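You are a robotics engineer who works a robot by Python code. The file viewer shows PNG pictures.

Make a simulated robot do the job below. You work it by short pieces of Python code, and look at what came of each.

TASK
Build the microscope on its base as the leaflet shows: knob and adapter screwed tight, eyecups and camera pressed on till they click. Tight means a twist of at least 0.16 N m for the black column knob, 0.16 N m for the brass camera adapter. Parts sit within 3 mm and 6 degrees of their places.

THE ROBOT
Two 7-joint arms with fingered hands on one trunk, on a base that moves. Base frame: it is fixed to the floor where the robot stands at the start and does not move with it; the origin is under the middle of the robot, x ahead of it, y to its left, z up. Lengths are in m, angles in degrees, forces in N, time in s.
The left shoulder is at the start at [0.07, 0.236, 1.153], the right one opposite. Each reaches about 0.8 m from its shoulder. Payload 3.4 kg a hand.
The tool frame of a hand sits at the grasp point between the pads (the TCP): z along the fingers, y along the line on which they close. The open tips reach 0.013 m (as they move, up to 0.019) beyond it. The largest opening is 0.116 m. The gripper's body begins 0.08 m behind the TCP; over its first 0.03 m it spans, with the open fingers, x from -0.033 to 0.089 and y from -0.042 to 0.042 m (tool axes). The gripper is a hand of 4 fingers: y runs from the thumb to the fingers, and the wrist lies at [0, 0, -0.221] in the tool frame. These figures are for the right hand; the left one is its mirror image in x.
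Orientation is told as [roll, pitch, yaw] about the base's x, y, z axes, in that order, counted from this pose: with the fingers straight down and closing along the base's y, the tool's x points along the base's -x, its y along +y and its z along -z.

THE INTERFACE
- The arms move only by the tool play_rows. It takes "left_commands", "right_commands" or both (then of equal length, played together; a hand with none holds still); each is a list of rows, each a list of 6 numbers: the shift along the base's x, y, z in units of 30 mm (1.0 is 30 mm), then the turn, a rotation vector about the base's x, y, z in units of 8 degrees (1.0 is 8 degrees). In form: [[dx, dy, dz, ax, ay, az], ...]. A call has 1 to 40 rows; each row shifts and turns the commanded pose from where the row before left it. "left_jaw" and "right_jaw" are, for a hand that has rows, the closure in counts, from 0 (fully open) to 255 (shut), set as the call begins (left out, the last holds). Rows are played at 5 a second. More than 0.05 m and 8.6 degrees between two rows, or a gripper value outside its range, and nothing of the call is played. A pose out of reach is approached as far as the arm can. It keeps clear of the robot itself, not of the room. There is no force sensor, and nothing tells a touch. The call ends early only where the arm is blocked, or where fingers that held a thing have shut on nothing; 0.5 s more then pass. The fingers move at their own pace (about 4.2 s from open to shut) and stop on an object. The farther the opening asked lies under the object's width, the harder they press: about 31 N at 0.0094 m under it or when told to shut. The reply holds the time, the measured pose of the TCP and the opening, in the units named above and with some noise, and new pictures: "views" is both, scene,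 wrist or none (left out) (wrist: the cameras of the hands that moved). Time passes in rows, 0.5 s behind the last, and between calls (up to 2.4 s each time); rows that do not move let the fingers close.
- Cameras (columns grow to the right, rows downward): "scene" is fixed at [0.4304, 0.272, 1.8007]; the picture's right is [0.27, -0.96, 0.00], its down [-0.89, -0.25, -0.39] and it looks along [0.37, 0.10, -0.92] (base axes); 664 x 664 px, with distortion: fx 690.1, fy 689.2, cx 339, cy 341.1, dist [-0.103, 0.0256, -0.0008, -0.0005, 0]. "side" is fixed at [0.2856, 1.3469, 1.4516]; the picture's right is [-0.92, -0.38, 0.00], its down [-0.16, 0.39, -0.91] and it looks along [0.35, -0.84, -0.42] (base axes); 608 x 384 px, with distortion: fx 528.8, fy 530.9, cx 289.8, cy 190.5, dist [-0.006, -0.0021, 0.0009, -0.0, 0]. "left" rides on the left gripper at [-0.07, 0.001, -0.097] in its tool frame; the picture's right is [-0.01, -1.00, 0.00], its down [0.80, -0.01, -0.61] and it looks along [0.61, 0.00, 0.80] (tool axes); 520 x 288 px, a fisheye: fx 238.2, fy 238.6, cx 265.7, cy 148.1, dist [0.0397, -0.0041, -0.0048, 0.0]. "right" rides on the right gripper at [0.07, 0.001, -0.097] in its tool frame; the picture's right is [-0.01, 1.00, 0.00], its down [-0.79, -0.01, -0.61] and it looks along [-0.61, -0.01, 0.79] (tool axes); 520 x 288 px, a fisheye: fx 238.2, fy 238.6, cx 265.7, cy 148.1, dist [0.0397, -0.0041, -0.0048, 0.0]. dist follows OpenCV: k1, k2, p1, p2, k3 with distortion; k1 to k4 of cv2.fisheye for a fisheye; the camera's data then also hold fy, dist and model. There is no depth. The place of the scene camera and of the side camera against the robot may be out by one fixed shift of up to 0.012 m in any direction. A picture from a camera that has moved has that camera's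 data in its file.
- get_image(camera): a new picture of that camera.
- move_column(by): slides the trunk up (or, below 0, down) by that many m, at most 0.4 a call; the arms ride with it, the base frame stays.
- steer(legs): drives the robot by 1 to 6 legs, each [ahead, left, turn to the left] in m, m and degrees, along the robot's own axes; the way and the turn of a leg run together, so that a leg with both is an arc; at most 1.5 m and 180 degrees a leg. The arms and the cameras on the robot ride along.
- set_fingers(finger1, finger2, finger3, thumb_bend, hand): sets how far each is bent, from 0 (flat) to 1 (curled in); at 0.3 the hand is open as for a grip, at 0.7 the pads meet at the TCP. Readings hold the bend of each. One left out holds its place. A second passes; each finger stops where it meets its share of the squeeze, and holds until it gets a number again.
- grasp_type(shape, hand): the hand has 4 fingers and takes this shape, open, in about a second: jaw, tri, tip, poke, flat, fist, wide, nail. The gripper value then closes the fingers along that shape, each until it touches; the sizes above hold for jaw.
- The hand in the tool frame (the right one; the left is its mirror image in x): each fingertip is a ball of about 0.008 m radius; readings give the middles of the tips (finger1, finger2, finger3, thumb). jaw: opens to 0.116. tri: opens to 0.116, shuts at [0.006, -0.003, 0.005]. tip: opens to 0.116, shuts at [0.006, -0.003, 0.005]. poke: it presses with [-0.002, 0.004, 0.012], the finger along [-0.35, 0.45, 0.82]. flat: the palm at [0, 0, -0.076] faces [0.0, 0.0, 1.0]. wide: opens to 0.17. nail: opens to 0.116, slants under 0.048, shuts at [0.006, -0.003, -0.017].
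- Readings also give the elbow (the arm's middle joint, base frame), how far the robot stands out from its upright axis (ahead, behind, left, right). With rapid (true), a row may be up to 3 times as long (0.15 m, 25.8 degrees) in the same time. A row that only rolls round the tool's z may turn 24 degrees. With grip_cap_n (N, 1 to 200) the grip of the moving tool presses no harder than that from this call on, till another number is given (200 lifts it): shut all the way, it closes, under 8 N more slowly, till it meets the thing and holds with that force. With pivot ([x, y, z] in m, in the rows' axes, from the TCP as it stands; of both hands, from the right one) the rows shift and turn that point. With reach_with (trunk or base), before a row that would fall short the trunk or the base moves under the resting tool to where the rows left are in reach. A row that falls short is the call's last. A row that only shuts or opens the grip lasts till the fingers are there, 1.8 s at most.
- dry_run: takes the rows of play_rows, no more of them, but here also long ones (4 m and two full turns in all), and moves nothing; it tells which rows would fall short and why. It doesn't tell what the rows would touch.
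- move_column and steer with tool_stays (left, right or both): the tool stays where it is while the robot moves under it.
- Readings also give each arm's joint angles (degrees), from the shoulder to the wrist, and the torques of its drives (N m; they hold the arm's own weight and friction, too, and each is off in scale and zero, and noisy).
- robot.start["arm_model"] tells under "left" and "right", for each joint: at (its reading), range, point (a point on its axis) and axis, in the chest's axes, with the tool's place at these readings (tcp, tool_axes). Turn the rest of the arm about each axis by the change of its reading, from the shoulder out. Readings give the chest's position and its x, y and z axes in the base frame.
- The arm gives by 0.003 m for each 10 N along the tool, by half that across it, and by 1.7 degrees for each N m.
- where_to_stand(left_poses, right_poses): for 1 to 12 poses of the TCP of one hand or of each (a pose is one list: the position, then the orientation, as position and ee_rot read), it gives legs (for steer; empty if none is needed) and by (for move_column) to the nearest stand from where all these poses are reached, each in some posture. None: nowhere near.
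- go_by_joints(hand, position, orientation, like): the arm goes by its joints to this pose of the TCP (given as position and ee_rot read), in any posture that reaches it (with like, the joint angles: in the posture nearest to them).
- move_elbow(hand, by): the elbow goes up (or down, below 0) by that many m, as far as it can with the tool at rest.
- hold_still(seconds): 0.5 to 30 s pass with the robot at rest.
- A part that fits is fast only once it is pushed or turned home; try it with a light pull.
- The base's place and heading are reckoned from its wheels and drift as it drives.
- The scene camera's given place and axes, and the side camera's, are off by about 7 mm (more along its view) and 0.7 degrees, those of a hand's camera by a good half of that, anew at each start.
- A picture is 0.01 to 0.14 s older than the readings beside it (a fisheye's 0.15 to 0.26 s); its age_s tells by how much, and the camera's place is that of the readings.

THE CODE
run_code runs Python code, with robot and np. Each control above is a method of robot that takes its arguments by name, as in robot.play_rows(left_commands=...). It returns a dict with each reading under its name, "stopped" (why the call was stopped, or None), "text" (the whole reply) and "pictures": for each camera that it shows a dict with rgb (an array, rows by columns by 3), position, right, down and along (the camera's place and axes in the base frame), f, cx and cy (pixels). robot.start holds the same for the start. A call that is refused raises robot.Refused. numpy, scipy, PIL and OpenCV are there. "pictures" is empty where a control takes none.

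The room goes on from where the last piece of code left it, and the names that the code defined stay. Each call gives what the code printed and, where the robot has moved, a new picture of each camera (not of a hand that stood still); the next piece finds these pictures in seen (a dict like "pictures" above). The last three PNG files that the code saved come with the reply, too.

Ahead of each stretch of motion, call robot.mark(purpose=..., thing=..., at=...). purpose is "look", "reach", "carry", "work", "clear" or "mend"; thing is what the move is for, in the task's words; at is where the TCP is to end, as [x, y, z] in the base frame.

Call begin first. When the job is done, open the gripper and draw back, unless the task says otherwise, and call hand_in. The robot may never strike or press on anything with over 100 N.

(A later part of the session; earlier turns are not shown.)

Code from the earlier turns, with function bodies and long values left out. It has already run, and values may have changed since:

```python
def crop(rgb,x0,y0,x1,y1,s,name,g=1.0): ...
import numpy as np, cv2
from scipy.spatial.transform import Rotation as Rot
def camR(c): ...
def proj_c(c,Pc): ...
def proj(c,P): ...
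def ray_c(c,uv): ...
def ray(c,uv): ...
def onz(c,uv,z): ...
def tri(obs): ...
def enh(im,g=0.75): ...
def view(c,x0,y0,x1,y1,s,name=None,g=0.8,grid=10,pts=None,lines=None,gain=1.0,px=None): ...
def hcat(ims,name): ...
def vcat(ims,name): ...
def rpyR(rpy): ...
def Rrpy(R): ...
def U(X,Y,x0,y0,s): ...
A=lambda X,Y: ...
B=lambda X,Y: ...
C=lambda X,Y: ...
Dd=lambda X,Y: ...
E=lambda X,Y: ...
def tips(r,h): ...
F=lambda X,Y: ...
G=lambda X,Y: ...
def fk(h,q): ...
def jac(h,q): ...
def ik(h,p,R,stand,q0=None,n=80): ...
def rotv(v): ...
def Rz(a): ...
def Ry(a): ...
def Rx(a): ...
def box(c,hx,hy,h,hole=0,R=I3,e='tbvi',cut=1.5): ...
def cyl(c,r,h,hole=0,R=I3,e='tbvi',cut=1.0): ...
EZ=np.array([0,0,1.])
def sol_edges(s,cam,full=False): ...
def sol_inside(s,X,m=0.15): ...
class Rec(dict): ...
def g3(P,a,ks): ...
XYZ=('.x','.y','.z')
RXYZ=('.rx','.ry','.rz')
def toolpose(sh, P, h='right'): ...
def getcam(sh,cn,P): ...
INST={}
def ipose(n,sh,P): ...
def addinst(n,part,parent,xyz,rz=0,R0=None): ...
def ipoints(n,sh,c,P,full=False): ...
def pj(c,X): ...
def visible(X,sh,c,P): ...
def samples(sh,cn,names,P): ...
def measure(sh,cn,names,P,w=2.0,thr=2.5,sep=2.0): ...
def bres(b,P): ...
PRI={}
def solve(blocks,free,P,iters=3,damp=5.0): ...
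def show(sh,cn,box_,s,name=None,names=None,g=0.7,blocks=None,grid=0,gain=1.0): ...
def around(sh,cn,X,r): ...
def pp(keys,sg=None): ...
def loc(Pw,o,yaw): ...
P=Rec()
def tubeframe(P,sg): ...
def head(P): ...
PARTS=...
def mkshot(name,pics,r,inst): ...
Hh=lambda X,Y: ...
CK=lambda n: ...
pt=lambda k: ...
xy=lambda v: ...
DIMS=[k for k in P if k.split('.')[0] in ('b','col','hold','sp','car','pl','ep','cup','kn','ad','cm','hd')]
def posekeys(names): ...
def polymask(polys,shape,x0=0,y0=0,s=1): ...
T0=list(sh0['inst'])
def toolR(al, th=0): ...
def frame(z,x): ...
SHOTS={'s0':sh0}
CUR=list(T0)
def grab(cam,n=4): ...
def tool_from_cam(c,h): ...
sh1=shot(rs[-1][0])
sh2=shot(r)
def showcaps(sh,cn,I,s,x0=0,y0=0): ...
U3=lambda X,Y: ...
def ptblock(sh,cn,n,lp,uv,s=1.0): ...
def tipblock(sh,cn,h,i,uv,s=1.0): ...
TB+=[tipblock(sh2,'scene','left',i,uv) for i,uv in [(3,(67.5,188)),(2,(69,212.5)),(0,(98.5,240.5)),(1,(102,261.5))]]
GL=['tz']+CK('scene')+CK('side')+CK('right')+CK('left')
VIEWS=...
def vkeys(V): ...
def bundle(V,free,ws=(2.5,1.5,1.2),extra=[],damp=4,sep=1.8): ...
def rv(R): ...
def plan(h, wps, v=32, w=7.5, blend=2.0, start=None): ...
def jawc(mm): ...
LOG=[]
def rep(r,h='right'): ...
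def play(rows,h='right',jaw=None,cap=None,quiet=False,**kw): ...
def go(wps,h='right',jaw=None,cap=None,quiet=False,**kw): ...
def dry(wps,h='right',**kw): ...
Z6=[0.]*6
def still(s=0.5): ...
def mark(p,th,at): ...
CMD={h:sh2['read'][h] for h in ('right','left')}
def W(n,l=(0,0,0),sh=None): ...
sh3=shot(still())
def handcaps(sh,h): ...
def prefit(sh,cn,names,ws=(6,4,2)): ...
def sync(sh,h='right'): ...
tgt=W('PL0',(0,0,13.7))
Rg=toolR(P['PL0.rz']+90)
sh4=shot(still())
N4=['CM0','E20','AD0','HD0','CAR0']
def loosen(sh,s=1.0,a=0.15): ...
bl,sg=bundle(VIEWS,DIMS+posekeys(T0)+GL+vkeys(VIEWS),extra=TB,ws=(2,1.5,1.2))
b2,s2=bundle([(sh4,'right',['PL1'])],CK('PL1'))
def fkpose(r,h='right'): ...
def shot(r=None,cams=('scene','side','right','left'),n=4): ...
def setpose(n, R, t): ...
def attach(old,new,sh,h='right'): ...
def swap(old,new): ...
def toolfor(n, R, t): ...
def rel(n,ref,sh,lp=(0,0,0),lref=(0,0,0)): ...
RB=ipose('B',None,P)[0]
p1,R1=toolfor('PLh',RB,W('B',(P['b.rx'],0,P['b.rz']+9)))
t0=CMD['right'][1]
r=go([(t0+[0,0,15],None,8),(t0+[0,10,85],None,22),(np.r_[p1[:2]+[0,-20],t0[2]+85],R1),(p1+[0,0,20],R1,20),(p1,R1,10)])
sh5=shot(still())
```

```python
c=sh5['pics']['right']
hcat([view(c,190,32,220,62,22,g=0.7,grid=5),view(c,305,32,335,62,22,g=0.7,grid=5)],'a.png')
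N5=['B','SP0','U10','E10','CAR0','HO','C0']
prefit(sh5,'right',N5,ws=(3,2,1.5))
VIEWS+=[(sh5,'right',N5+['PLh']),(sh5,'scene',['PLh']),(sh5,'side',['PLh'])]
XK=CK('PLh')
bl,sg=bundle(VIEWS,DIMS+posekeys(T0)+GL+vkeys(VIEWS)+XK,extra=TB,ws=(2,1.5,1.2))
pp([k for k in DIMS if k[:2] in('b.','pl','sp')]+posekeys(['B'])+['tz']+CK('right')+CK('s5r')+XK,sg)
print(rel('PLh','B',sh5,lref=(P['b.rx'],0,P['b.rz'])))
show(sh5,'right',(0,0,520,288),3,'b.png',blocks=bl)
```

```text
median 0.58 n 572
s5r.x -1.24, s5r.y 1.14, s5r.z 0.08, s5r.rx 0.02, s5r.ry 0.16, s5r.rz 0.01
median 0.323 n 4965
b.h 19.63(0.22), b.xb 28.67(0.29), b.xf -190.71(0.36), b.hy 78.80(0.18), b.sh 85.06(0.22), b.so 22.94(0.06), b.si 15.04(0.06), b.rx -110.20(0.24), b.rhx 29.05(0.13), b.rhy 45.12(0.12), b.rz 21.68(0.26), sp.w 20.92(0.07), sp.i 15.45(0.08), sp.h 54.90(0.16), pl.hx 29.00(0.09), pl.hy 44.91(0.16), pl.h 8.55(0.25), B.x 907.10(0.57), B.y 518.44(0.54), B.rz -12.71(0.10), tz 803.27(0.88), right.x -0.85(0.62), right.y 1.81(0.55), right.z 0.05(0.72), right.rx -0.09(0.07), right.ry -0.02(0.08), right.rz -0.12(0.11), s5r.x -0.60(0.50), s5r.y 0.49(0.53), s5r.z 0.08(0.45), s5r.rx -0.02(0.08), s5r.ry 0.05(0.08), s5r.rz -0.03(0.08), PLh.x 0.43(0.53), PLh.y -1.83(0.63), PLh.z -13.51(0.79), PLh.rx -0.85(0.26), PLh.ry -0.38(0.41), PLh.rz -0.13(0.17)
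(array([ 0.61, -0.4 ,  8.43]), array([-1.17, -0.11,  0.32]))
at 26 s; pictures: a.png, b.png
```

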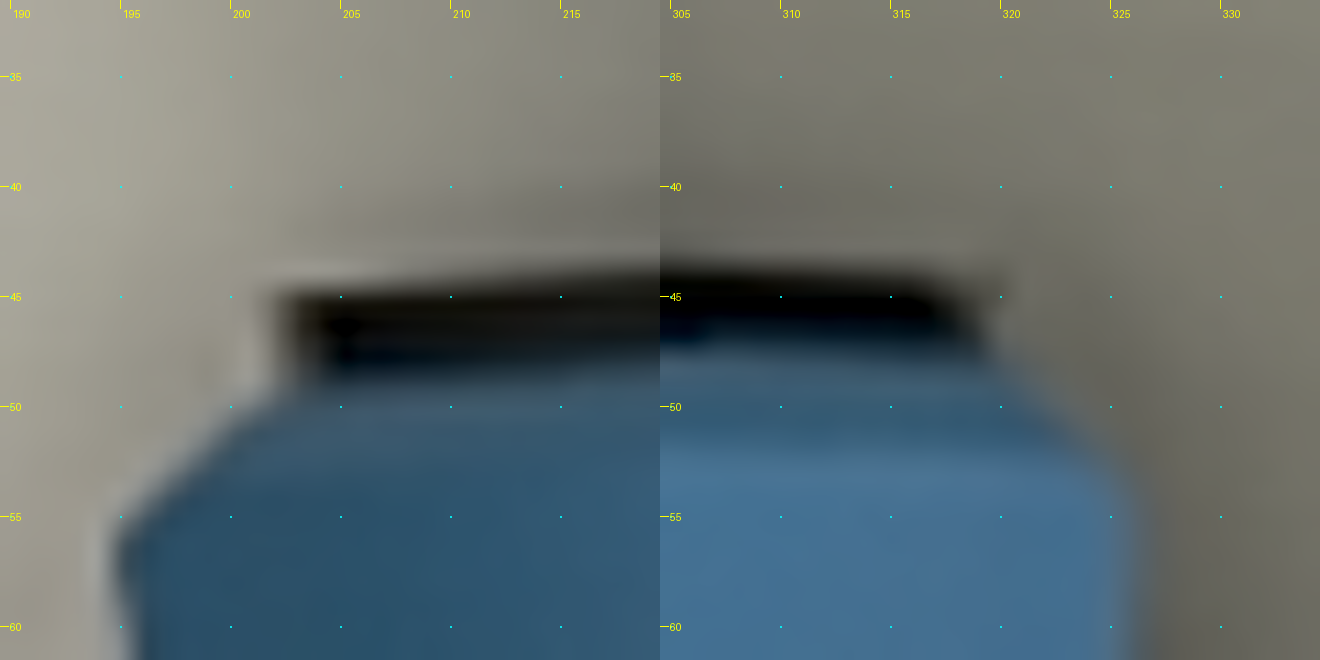

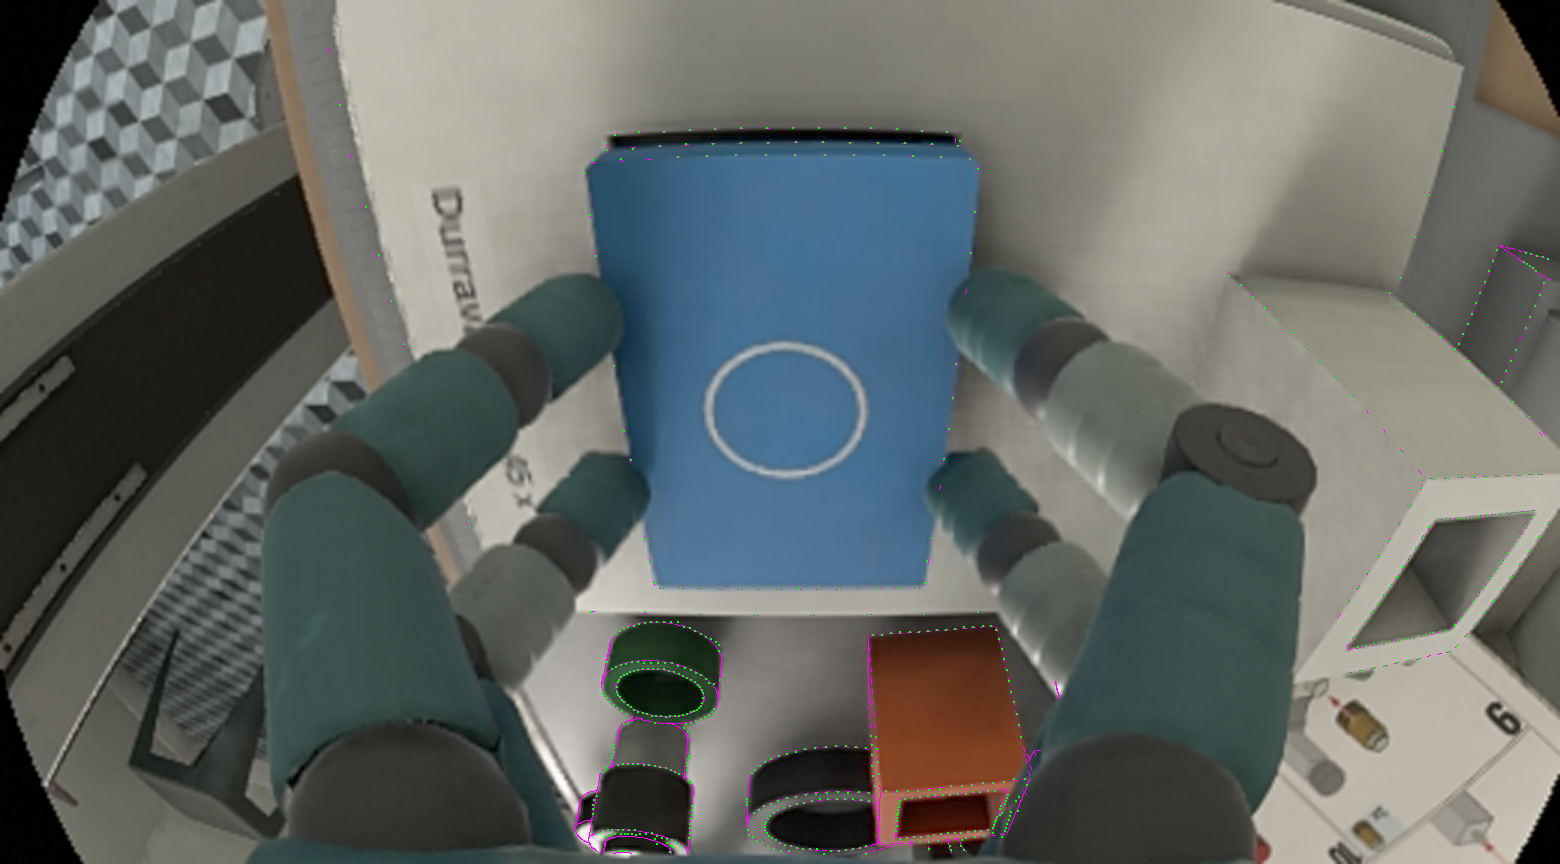

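```python
PARTS['base']=lambda P:[box([-82,0,0],111,79,P['b.rz']-0.3,cut=12,e=''),box([0,0,P['b.rz']],P['b.so'],P['b.so'],P['b.sh']-P['b.rz'],hole=P['b.si'],e='tvi'),box([P['b.rx'],0,P['b.rz']-0.01],P['b.rhx'],P['b.rhy'],0.01,e='t')]
NL=24; TL=np.linspace(0,1,NL)[:,None]
sh4['inst']=[n if n!='PL1' else 'PLh' for n in sh4['inst']]
def flat(n,sh,s=0.3):
    def f(P):
        R,t=ipose(n,sh,P); return np.r_[np.degrees(R[:2,2])/s,(t[2]-P['tz'])/0.4]
    return dict(fun=f)
bl,sg=bundle(VIEWS,DIMS+posekeys(T0)+GL+vkeys(VIEWS)+XK,extra=TB+[flat('PLh',sh4)],ws=(1.5,1.2))
pp([k for k in DIMS if k[:2] in('b.','pl','sp')]+posekeys(['B'])+['tz']+CK('right')+CK('s5r')+XK,sg)
print(rel('PLh','B',sh5,lref=(P['b.rx'],0,P['b.rz'])))
c=getcam(sh5,'right',P); RB,tB=ipose('B',None,P)
print((onz(c,[[202.3,44.6],[320.3,44.2]],(P['tz']+P['b.rz'])/1000)*1000-tB)@RB-[P['b.rx'],0,0])
for sx in (-1,1):
    for sy in (-1,1): print(rel('PLh','B',sh5,lp=(sx*29,sy*45,0),lref=(P['b.rx'],0,P['b.rz']))[0])
hcat([show(sh5,'scene',(200,305,285,375),9,blocks=bl),show(sh5,'side',(175,240,245,295),9,blocks=bl)],'a.png')
```

```text
median 0.319 n 5799
b.h 19.63(4.00), b.xb 28.67(4.00), b.xf -190.71(4.00), b.hy 78.80(4.00), b.sh 85.06(0.21), b.so 22.93(0.06), b.si 15.02(0.06), b.rx -110.17(0.22), b.rhx 29.04(0.11), b.rhy 45.14(0.11), b.rz 21.72(0.23), sp.w 20.94(0.06), sp.i 15.46(0.08), sp.h 54.85(0.15), pl.hx 28.98(0.07), pl.hy 44.98(0.13), pl.h 8.47(0.19), B.x 907.15(0.56), B.y 518.55(0.53), B.rz -12.67(0.10), tz 803.38(0.88), right.x -0.85(0.61), right.y 1.99(0.54), right.z 0.07(0.72), right.rx -0.12(0.07), right.ry -0.01(0.07), right.rz -0.12(0.11), s5r.x -0.65(0.50), s5r.y 0.53(0.53), s5r.z 0.11(0.45), s5r.rx -0.03(0.08), s5r.ry 0.07(0.07), s5r.rz -0.04(0.08), PLh.x 0.66(0.52), PLh.y -1.87(0.61), PLh.z -13.49(0.77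), PLh.rx -0.69(0.18), PLh.ry -0.32(0.23), PLh.rz -0.08(0.15)
(array([ 0.72, -0.46,  8.33]), array([-1.02, -0.03,  0.31]))
[[-28.5936  45.1348  21.7206]
 [ 30.1339  44.921   21.7206]]
[-28.03 -45.61   9.12]
[-28.52  44.38   7.52]
[ 29.97 -45.29   9.14]
[29.48 44.69  7.54]
at 26 s; pictures: a.png
```

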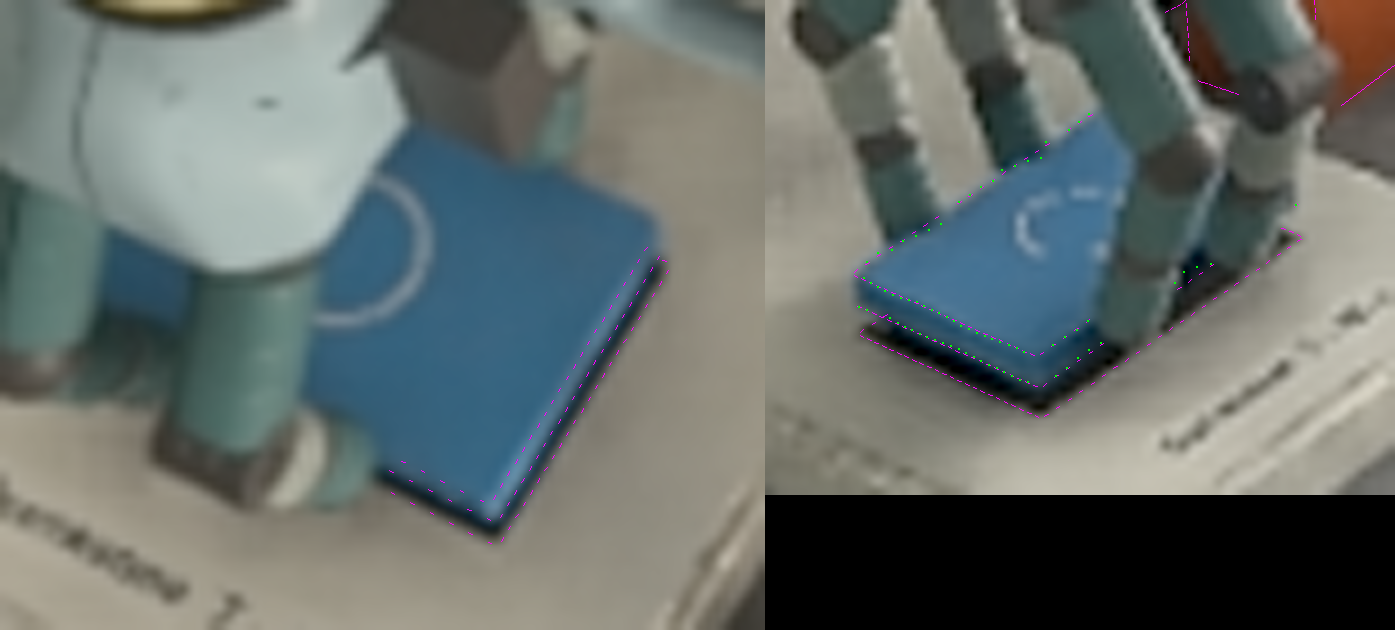

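```python
def nudge(d=(0,0,0),rot=(0,0,0),Rf=None,piv=None,v=4,**kw):
    Rf=ipose('B',None,P)[0] if Rf is None else Rf
    R,t=CMD['right']; Q=rotv(Rf@np.array(rot,float)); piv=t if piv is None else piv
    return go([(piv+Q@(t-piv)+Rf@np.array(d,float),Q@R,v)],blend=1.0,**kw)
sync(sh5)
nudge((-0.1,0.35,-7),(0.6,0,-0.3))
sh6=shot(still())
prefit(sh6,'right',N5,ws=(2,1.5,1.2))
print('moved-cmd',(toolpose(sh6,P)[1]-CMD['right'][1]).round(2),rel('PLh','B',sh6,lref=(P['b.rx'],0,P['b.rz'])))
c=sh6['pics']['right']
hcat([view(c,190,35,220,65,22,g=0.7,grid=5),view(c,305,35,335,65,22,g=0.7,grid=5)],'a.png')
```

```text
t 27.2 stop None pos [799.4 543.1 838.9] err [-0.7 -1.4 -1. ] [-0.   -0.29  0.34] w 0.0521 q [56.4, 14.5, -94.4, 88.8, 56.8, -77.3, 91.5] tau [10.25, -2.47, 5.87, 1.71, 0.03, 0.02, 0.09]
s6 tool [799.4 543.4 839.8] [   0.14    0.16 -102.83] read [-0.  -0.1 -0.7] fk [-0.5 -1.  -0.9] [ 0.13 -0.06 -0.01] cmd [0.7 1.1 0.1] [0.15 0.3  0.09]
median 0.331 n 572
s6r.x -0.35, s6r.y -0.19, s6r.z -0.22, s6r.rx 0.13, s6r.ry 0.15, s6r.rz 0.33
moved-cmd [-1.02 -1.28 -0.3 ] (array([-0.06, -1.44,  1.02]), array([-0.41, -0.17,  0.26]))
at 28 s; pictures: scene, right, side, a.png
```

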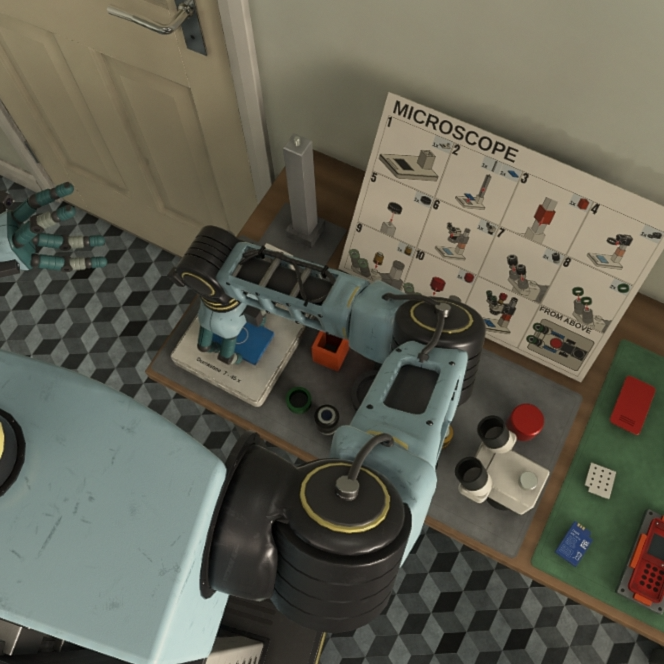

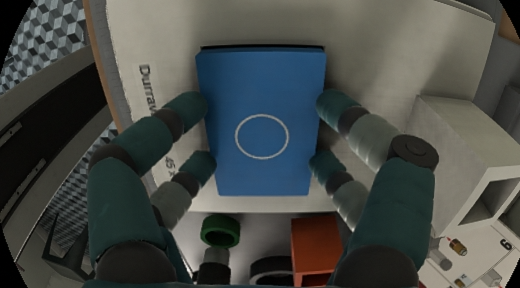

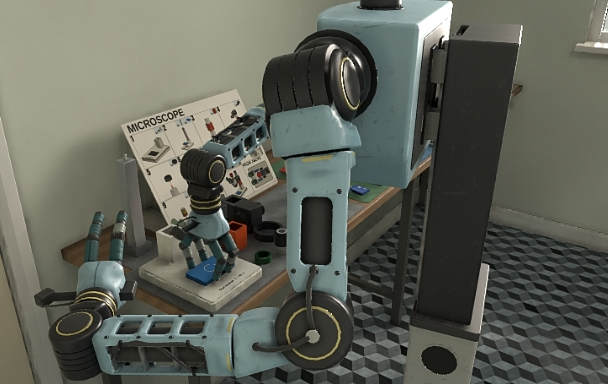

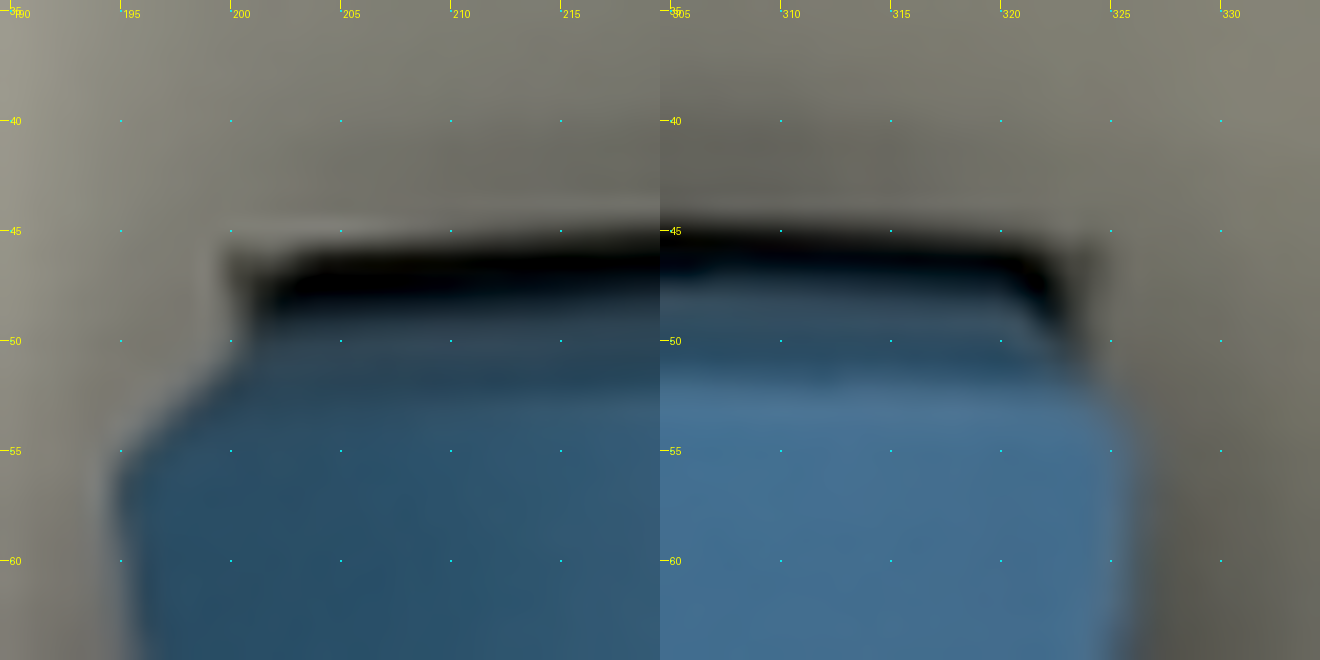

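```python
c=getcam(sh6,'right',P); RB,tB=ipose('B',None,P)
print((onz(c,[[199.6,45.8],[324.7,45.6]],(P['tz']+P['b.rz'])/1000)*1000-tB)@RB-[P['b.rx'],0,0])
sync(sh6)
nudge((0.3,1.3,-0.3),(0,0,-0.2))
sh7=shot(still())
prefit(sh7,'right',N5,ws=(2,1.5,1.2))
print('moved-cmd',(toolpose(sh7,P)[1]-CMD['right'][1]).round(2),rel('PLh','B',sh7,lref=(P['b.rx'],0,P['b.rz'])))
c=sh7['pics']['right']
hcat([view(c,190,35,220,65,22,g=0.7,grid=5),view(c,305,35,335,65,22,g=0.7,grid=5)],'a.png')
```

```text
[[-28.8581  45.2238  21.7206]
 [ 30.0438  44.8689  21.7206]]
t 28.5 stop None pos [801.6 546.1 839. ] err [ 2.   1.7 -0.3] [-0.15 -0.   -0.21] w 0.0521 q [56.2, 13.9, -94.2, 88.1, 56.8, -77.4, 91.8] tau [10.69, -2.63, 6.26, 2.33, 0.12, 0.02, 0.08]
s7 tool [801.2 546.3 839.9] [   0.04    0.12 -102.92] read [ 0.5 -0.1 -0.7] fk [-1.1 -2.1 -0.9] [ 0.16 -0.23  0.06] cmd [-1.6 -1.9 -0.6] [0.14 0.05 0.23]
median 0.338 n 549
s7r.x -1.33, s7r.y -0.79, s7r.z -0.16, s7r.rx 0.10, s7r.ry 0.10, s7r.rz -0.02
moved-cmd [0.23 1.09 0.39] (array([0.21, 0.96, 1.11]), array([-0.46, -0.12, -0.19]))
at 29 s; pictures: scene, side, a.png
```

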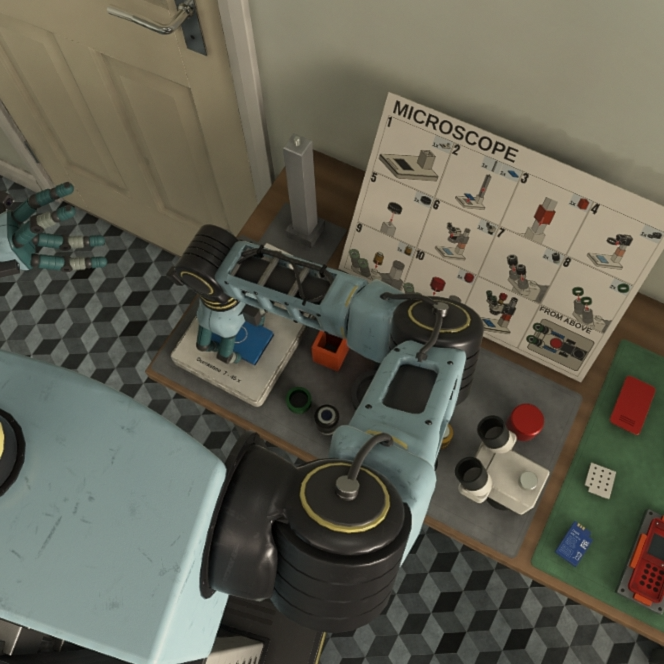

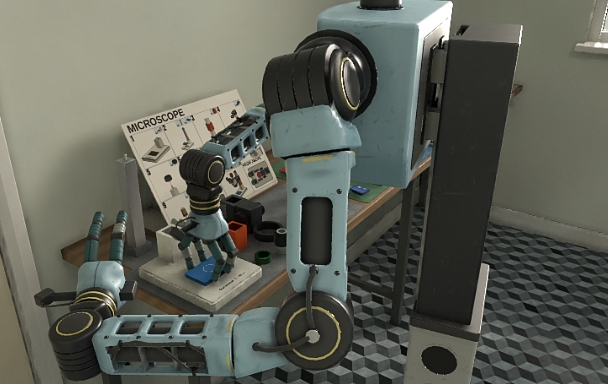

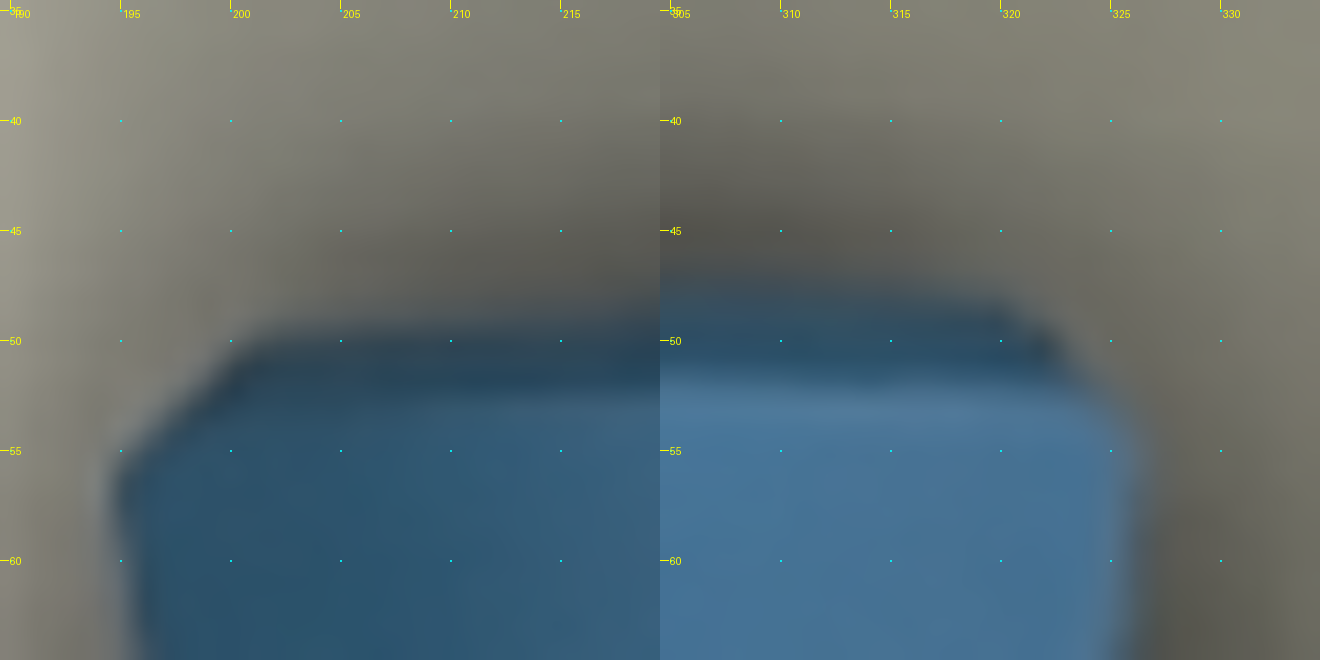

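```python
sync(sh7); R,t=CMD['right']
go([(t+RB@[0.15,-0.85,-0.6],None,1.0),(t+RB@[0.15,-0.85,-2.9],None,1.0)],blend=1)
sh8=shot(still()); print(last['right_fingertips'])
prefit(sh8,'right',N5,ws=(2,1.5,1.2))
def refit(old,new,sh,cams=('right',),keys=None,ws=(2.5,1.5,1.2),damp=2):
    INST[new]=dict(INST[old])
    for k in XYZ+RXYZ: P[new+k]=P[old+k]
    sh['inst']=[new if n==old else n for n in sh['inst']]
    if old in CUR: swap(old,new)
    b,s=bundle([(sh,c,[new]) for c in cams],[new+k for k in (keys or XYZ+RXYZ)],ws=ws,damp=damp); pp(CK(new),s); return b
b=refit('PLh','PLh2',sh8)
print('moved-cmd',(toolpose(sh8,P)[1]-CMD['right'][1]).round(2),rel('PLh2','B',sh8,lref=(P['b.rx'],0,P['b.rz'])))
c=sh8['pics']['right']
hcat([view(c,190,35,220,65,22,g=0.7,grid=5),view(c,305,35,335,65,22,g=0.7,grid=5)],'a.png')
```

```text
t 30.1 stop None pos [798.5 544.8 837.5] err [-1.3  0.1  0.7] [-0.12 -0.06  0.04] w 0.0521 q [56.1, 14.1, -94.2, 88.1, 56.8, -77.3, 91.7] tau [9.57, -3.03, 5.76, 1.52, 0.08, -0.08, 0.04]
s8 tool [799.  544.5 837.6] [  -0.03    0.08 -102.91] read [-0.4  0.3 -0.1] fk [ 0.3 -0.8 -0.1] [ 0.17 -0.15  0.08] cmd [ 0.8  0.1 -0.8] [ 0.13  0.02 -0.03]
[[0.0187, 0.0353, 0.0041], [-0.0189, 0.0351, 0.0032], [-0.0191, -0.0334, 0.0034], [0.0193, -0.0332, 0.0038]]
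median 0.328 n 524
s8r.x 0.52, s8r.y 0.01, s8r.z 0.63, s8r.rx 0.08, s8r.ry 0.12, s8r.rz -0.00
median 0.241 n 80
PLh2.x 0.67(0.06), PLh2.y -1.92(0.11), PLh2.z -13.54(0.18), PLh2.rx -1.00(0.17), PLh2.ry -0.86(0.35), PLh2.rz -0.05(0.11)
moved-cmd [-0.32 -0.13  1.39] (array([ 0.07, -0.15, -0.45]), array([-0.84, -0.58, -0.12]))
at 31 s; pictures: scene, side, a.png
```

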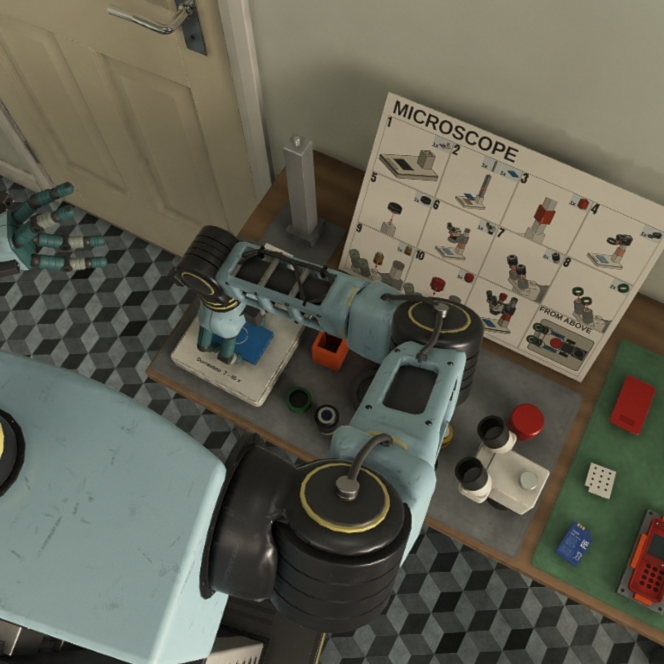

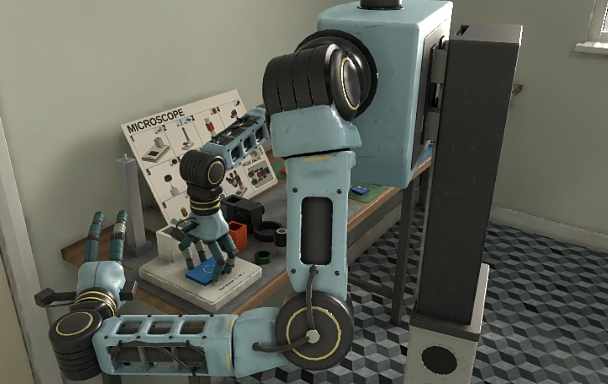

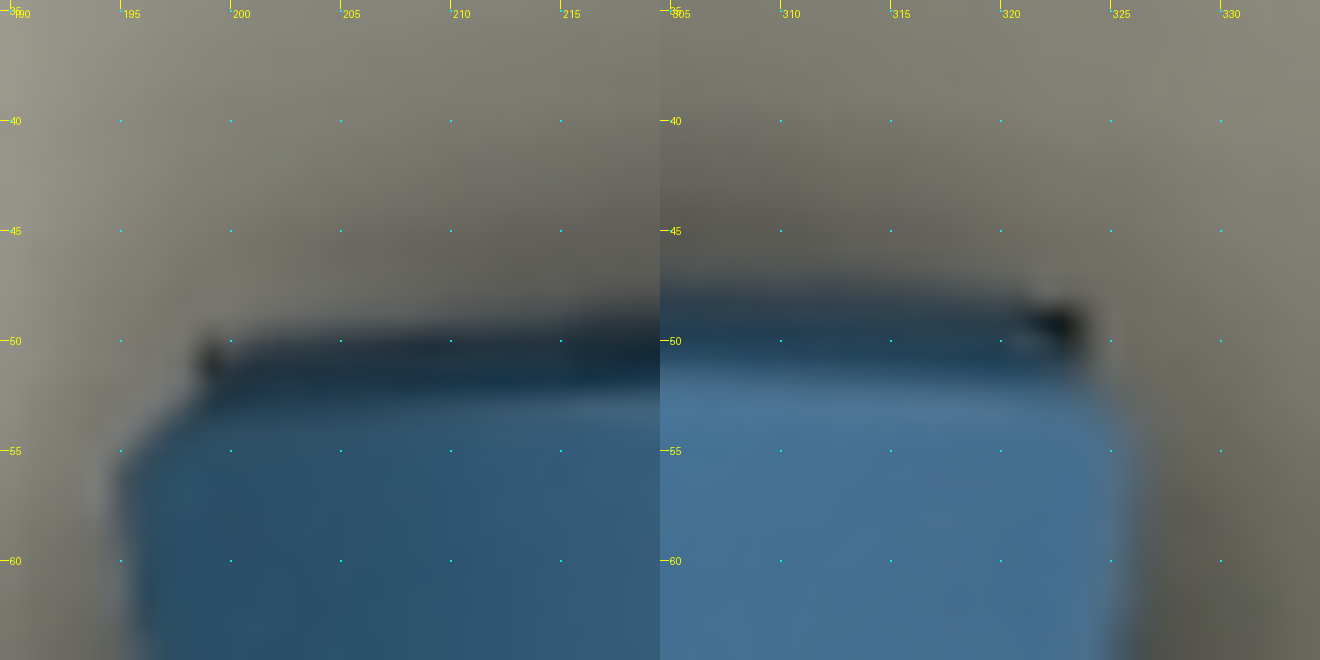

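```python
R,t=CMD['right']
go([(t+RB@[0.2,0.2,-1.3],None,1.0)],blend=1)
mark('clear','blue stage plate',CMD['right'][1])
play([Z6],jaw=jawc(70))
sh9=shot(still()); print(last['right_fingertips'])
prefit(sh9,'right',N5,ws=(2,1.5,1.2))
def detach(old,new,sh,parent='B'):
    R,t=ipose(old,sh,P); Rp,tp=ipose(parent,sh,P)
    addinst(new,INST[old]['part'],parent,(0,0,0)); setpose(new,Rp.T@R,Rp.T@(t-tp)); swap(old,new); sh['inst']=[new if n==old else n for n in sh['inst']]
detach('PLh2','PL',sh9)
b,s=bundle([(sh9,c,['PL']) for c in ('right','scene','side','left')],CK('PL'),ws=(4,2.5,1.5,1.2)); pp(CK('PL'),s); pp(['b.rx','b.rz'])
show(sh9,'right',(170,30,350,210),6,'a.png',blocks=b)
```

```text
t 31.3 stop None pos [798.5 544.9 837.4] err [-1.6  0.1  1.9] [-0.21 -0.03  0.04] w 0.0521 q [56.1, 13.9, -94.2, 87.7, 56.8, -77.4, 91.5] tau [8.41, -2.84, 4.38, 0.98, 0.1, 0.28, 0.05]
t 33.0 stop None pos [800.  545.5 837.8] err [-0.1  0.7  2.3] [-0.14 -0.15  0.04] w 0.0517 q [56.1, 13.9, -94.2, 87.8, 56.7, -77.3, 91.6] tau [8.19, -2.15, 3.54, 1.4, 0.27, -0.06, 0.07]
s9 tool [799.5 545.7 837.8] [  -0.09    0.09 -102.92] read [ 0.  -0.1  0.2] fk [-0.8 -0.5  0.6] [ 0.19 -0.17  0.04] cmd [ 0.6 -0.9 -2.3] [ 0.11 -0.03 -0.02]
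[[0.0194, 0.0352, 0.004], [-0.0183, 0.0359, 0.0037], [-0.0186, -0.034, 0.005], [0.0186, -0.0349, 0.0041]]
median 0.334 n 524
s9r.x 0.40, s9r.y -0.47, s9r.z 0.63, s9r.rx 0.18, s9r.ry -0.05, s9r.rz -0.03
median 0.495 n 171
PL.x -110.29(0.07), PL.y 0.29(0.10), PL.z 19.14(0.16), PL.rx -0.12(0.15), PL.ry 0.16(0.32), PL.rz -0.24(0.12)
b.rx -110.17, b.rz 21.72
at 33 s; pictures: scene, side, a.png
```

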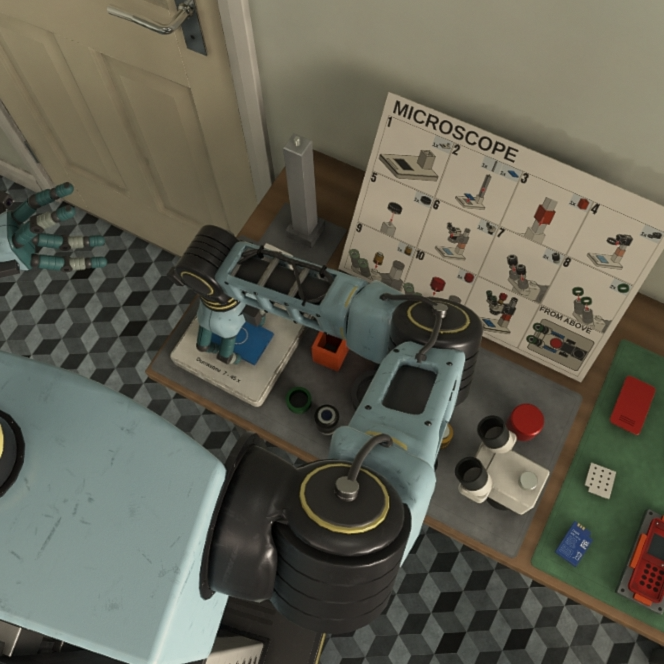

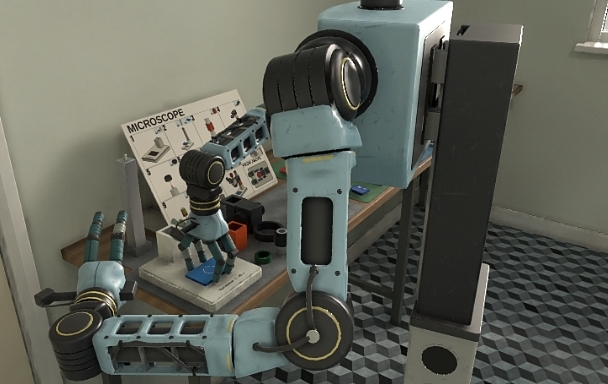

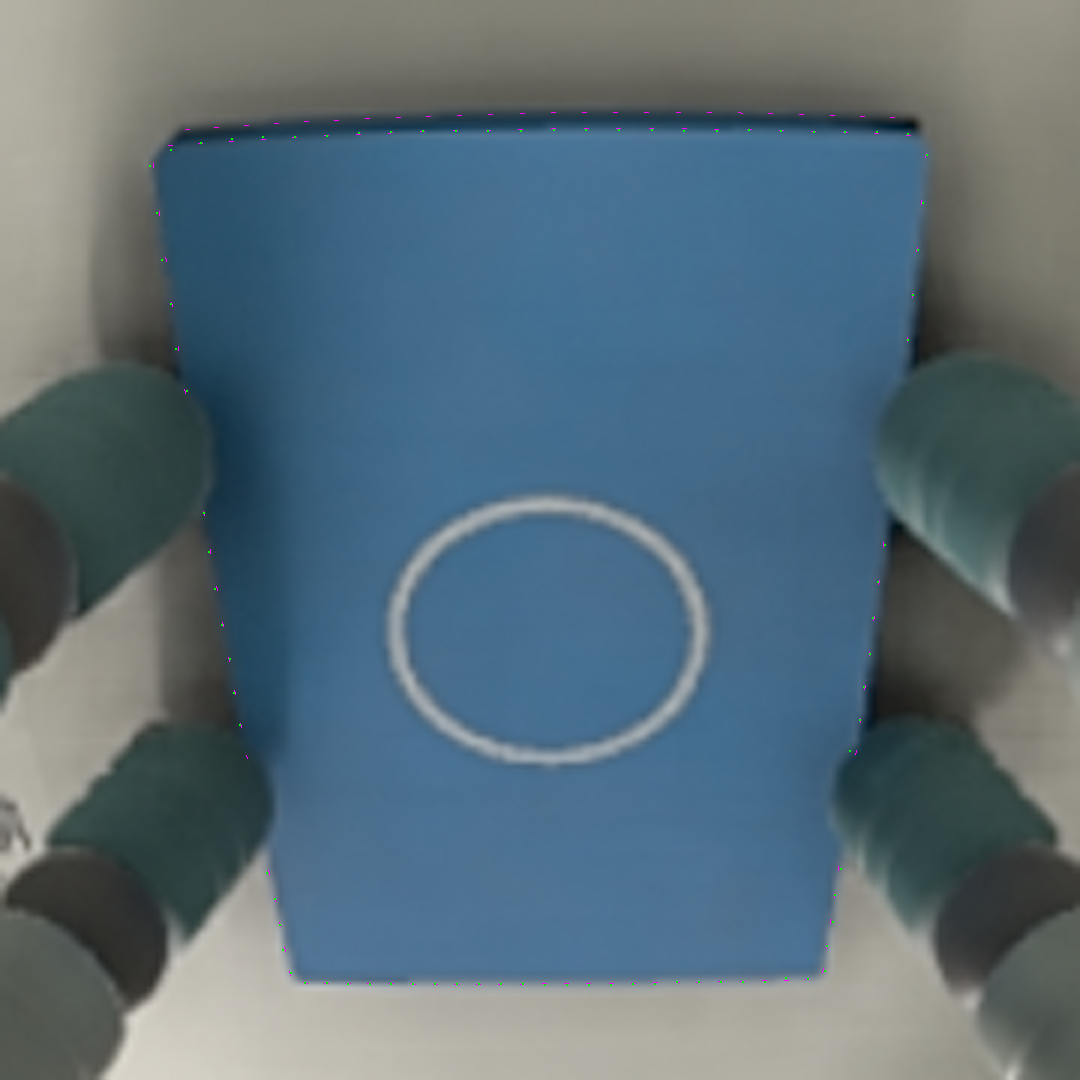

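```python
st=(.426,.536,-0.2,1.293)
q0=last['right_joint angles']
ps={'col':((1015,504,930),-13,-65),'colup':((1015,504,1030),-13,-65),'col1':((903,519,1030),-13,-65),'col2':((903,519,950),-13,-65),'sp':((812,403,836),-8,-50),'sp2':((903,519,1110),-13,-50),'sp3':((903,519,921),-13,-50),'car':((873,294,855),-13,-25),'car2':((906,518,1130),-13,-25),'car3':((906,518,995),-13,-25)}
for qs in (q0,[60,10,-90,90,-130,70,0]):
    q=qs
    for k,(p,al,th) in ps.items():
        q,e,mg,el=ik('right',np.array(p)/1000,toolR(al,th),st,q,n=200); print(k,q.round(0),round(e,4),round(mg),el.round(2))
q=q0
for k,(p,al,th) in ps.items():
    q,e,mg,el=ik('right',np.array(p)/1000,toolR(al+180,-th),st,q,n=200); print(k,q.round(0),round(e,4),round(mg),el.round(2))
view(sh2['pics']['left'],400,55,500,160,10,'a.png',g=0.7)
```

```text
col [ 12. -12. -34.  75. -59. -55. 157.] 0.0 11 [0.57 0.37 1.04]
colup [ 18.  -9. -39.  91. -47. -69. 144.] 0.0 14 [0.6  0.36 1.05]
col1 [ -1.  -8. -48. 109. -60. -75. 143.] 0.0 15 [0.51 0.36 1.02]
col2 [ -7.  -9. -44.  98. -67. -63. 155.] 0.0 14 [0.48 0.36 1.02]
sp [-33.  -3. -22. 112. -47. -40. 135.] 0.0 20 [0.37 0.32 1.05]
sp2 [  16.  -15.  -45.  115.  -42. -102.  128.] 0.0 8 [0.58 0.39 1.05]
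sp3 [ -2.  -9. -41.  97. -48. -72. 145.] 0.0 14 [0.51 0.36 1.03]
car [ -8.   7.  -7. 111.  -4. -79. 112.] 0.0 30 [0.48 0.27 1.02]
car2 [  33.  -23.  -29.  103.  -26. -115.  121.] 0.0467 0 [0.65 0.42 1.1 ]
car3 [  20.  -12.  -36.  100.  -18. -106.  133.] 0.0 9 [0.6  0.37 1.05]
col [  82.   -4. -135.   75. -155.   76.   43.] 0.0 9 [0.76 0.34 1.24]
colup [  97.    1. -129.   91. -147.   80.   38.] 0.0 17 [0.77 0.31 1.31]
col1 [ 103.   -7. -131.  109. -139.   94.   54.] 0.0 16 [0.76 0.35 1.34]
col2 [  88.   -9. -136.   98. -149.   94.   54.] 0.0 11 [0.76 0.36 1.26]
sp [  79.    9. -147.  112. -164.   86.   63.] 0.0181 0 [0.76 0.27 1.22]
sp2 [ 116.    7. -117.  115. -120.   85.   36.] 0.0 29 [0.75 0.29 1.4 ]
sp3 [  86.   -0. -129.   97. -145.   83.   44.] 0.0 18 [0.76 0.32 1.25]
car [  60.   56. -102.  111. -149.   61.   -0.] 0.0 15 [0.64 0.09 1.2 ]
car2 [ 111.   16. -104.  103.  -97.   81.   10.] 0.0 34 [0.75 0.25 1.38]
car3 [  91.   15. -108.  100. -117.   77.   15.] 0.0 38 [0.76 0.25 1.29]
col [ 38.   7. -74.  75. -27. -75.   1.] 0.0 30 [0.67 0.29 1.08]
colup [ 32.   4. -56.  91. -31. -81. -22.] 0.0 27 [0.65 0.3  1.07]
col1 [  7.  -1. -54. 109. -53. -83. -31.] 0.0 22 [0.54 0.33 1.02]
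col2 [  7.   3. -57.  98. -54. -77. -17.] 0.0 26 [0.54 0.31 1.02]
sp [-10.  29. -51. 112. -39. -65. -13.] 0.0 32 [0.47 0.19 1.04]
sp2 [  18.  -13.  -46.  115.  -39. -104.  -50.] 0.0 10 [0.59 0.38 1.05]
sp3 [ 11.   2. -54.  97. -36. -82. -23.] 0.0 25 [0.56 0.31 1.03]
car [  7.  42. -37. 111.  16. -75. -33.] 0.0 33 [0.54 0.13 1.08]
car2 [ 109.   17. -102.  103.   82.  -83.    9.] 0.0 32 [0.75 0.24 1.38]
car3 [  84.   17. -101.  100.   57.  -83.   12.] 0.0 32 [0.76 0.25 1.26]
at 33 s; pictures: a.png
```

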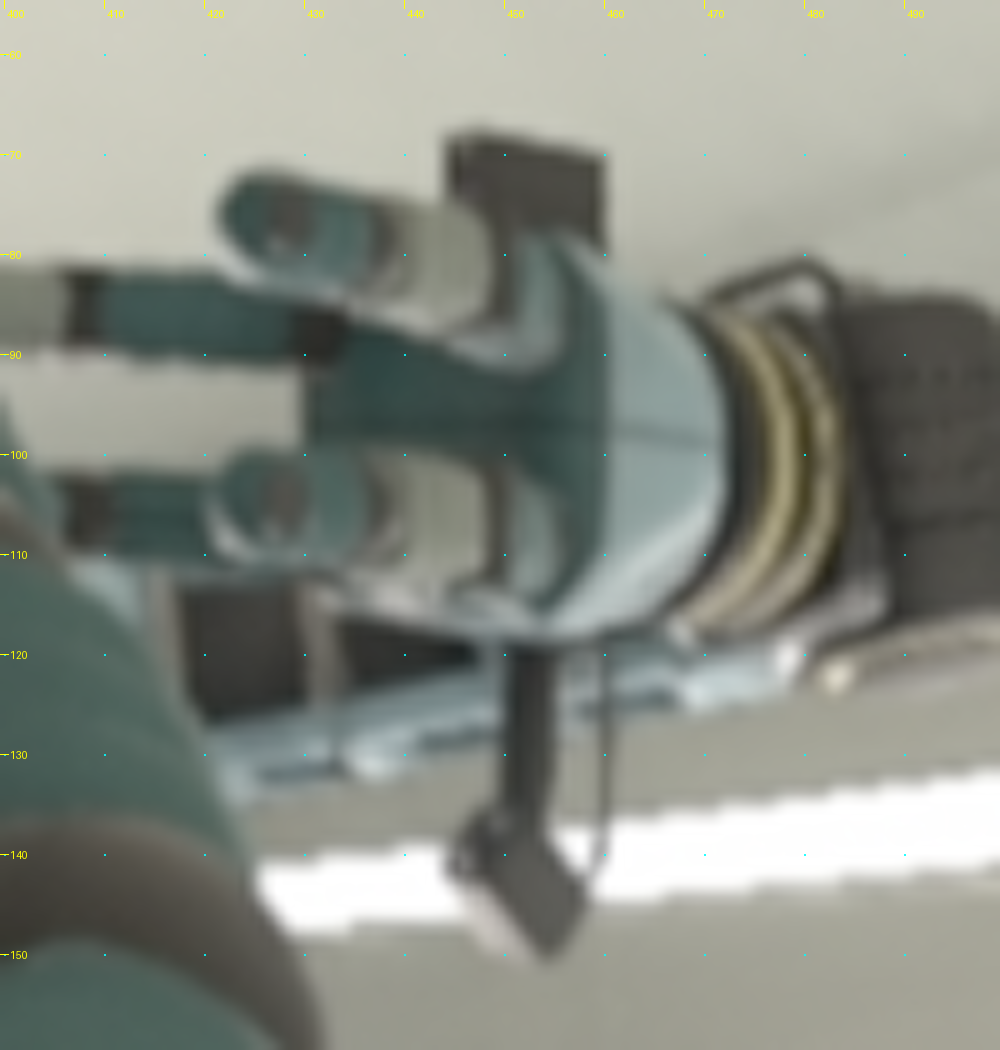

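```python
R,t=CMD['right']; alB=P['B.rz']+180
Rg=toolR(P['C0.rz']+180,60); pre=W('C0',(-45,0,142))
wps=[(t+[0,0,6],None,3),(t+[0,0,50],None,20),(t+[40,-10,115],toolR(125,20)),(pre-[25,-5,-8],Rg),(pre,Rg,15)]
dry(wps)
mark('reach','column',W('C0',(-3.5,0,135)))
go(wps,jaw=jawc(66))
sh10=shot(still())
show(sh10,'right',(0,0,520,288),3,'a.png'); show(sh10,'left',(100,0,400,200),4,'b.png',names=['B','C0','PL'])
```

```text
23 every row is in reach
right fingertips at the last pose, as now bent (base frame): [[0.977, 0.55, 0.926], [0.995, 0.545, 0.959], [0.981, 0.477, 0.958], [0.961, 0.48, 0.926]]
t 39.1 stop None pos [975.8 512.9 945.1] err [ 1.1 -0.1 -0.3] [-0.1   0.23 -0.04] w 0.0651 q [83.8, 0.6, -128.0, 87.6, 26.1, -81.7, 39.4] tau [12.0, -1.23, 5.38, -1.31, -0.51, -0.48, 0.04]
s10 tool [975.6 512.4 945.1] [ -0.17 -59.8  -12.98] read [ 0.4  0.4 -0. ] fk [-2.5 -0.7  1.2] [0.04 0.03 0.07] cmd [-0.9  0.6  0.3] [ 0.04 -0.21  0.11]
at 40 s; pictures: scene, right, side, a.png, b.png
```

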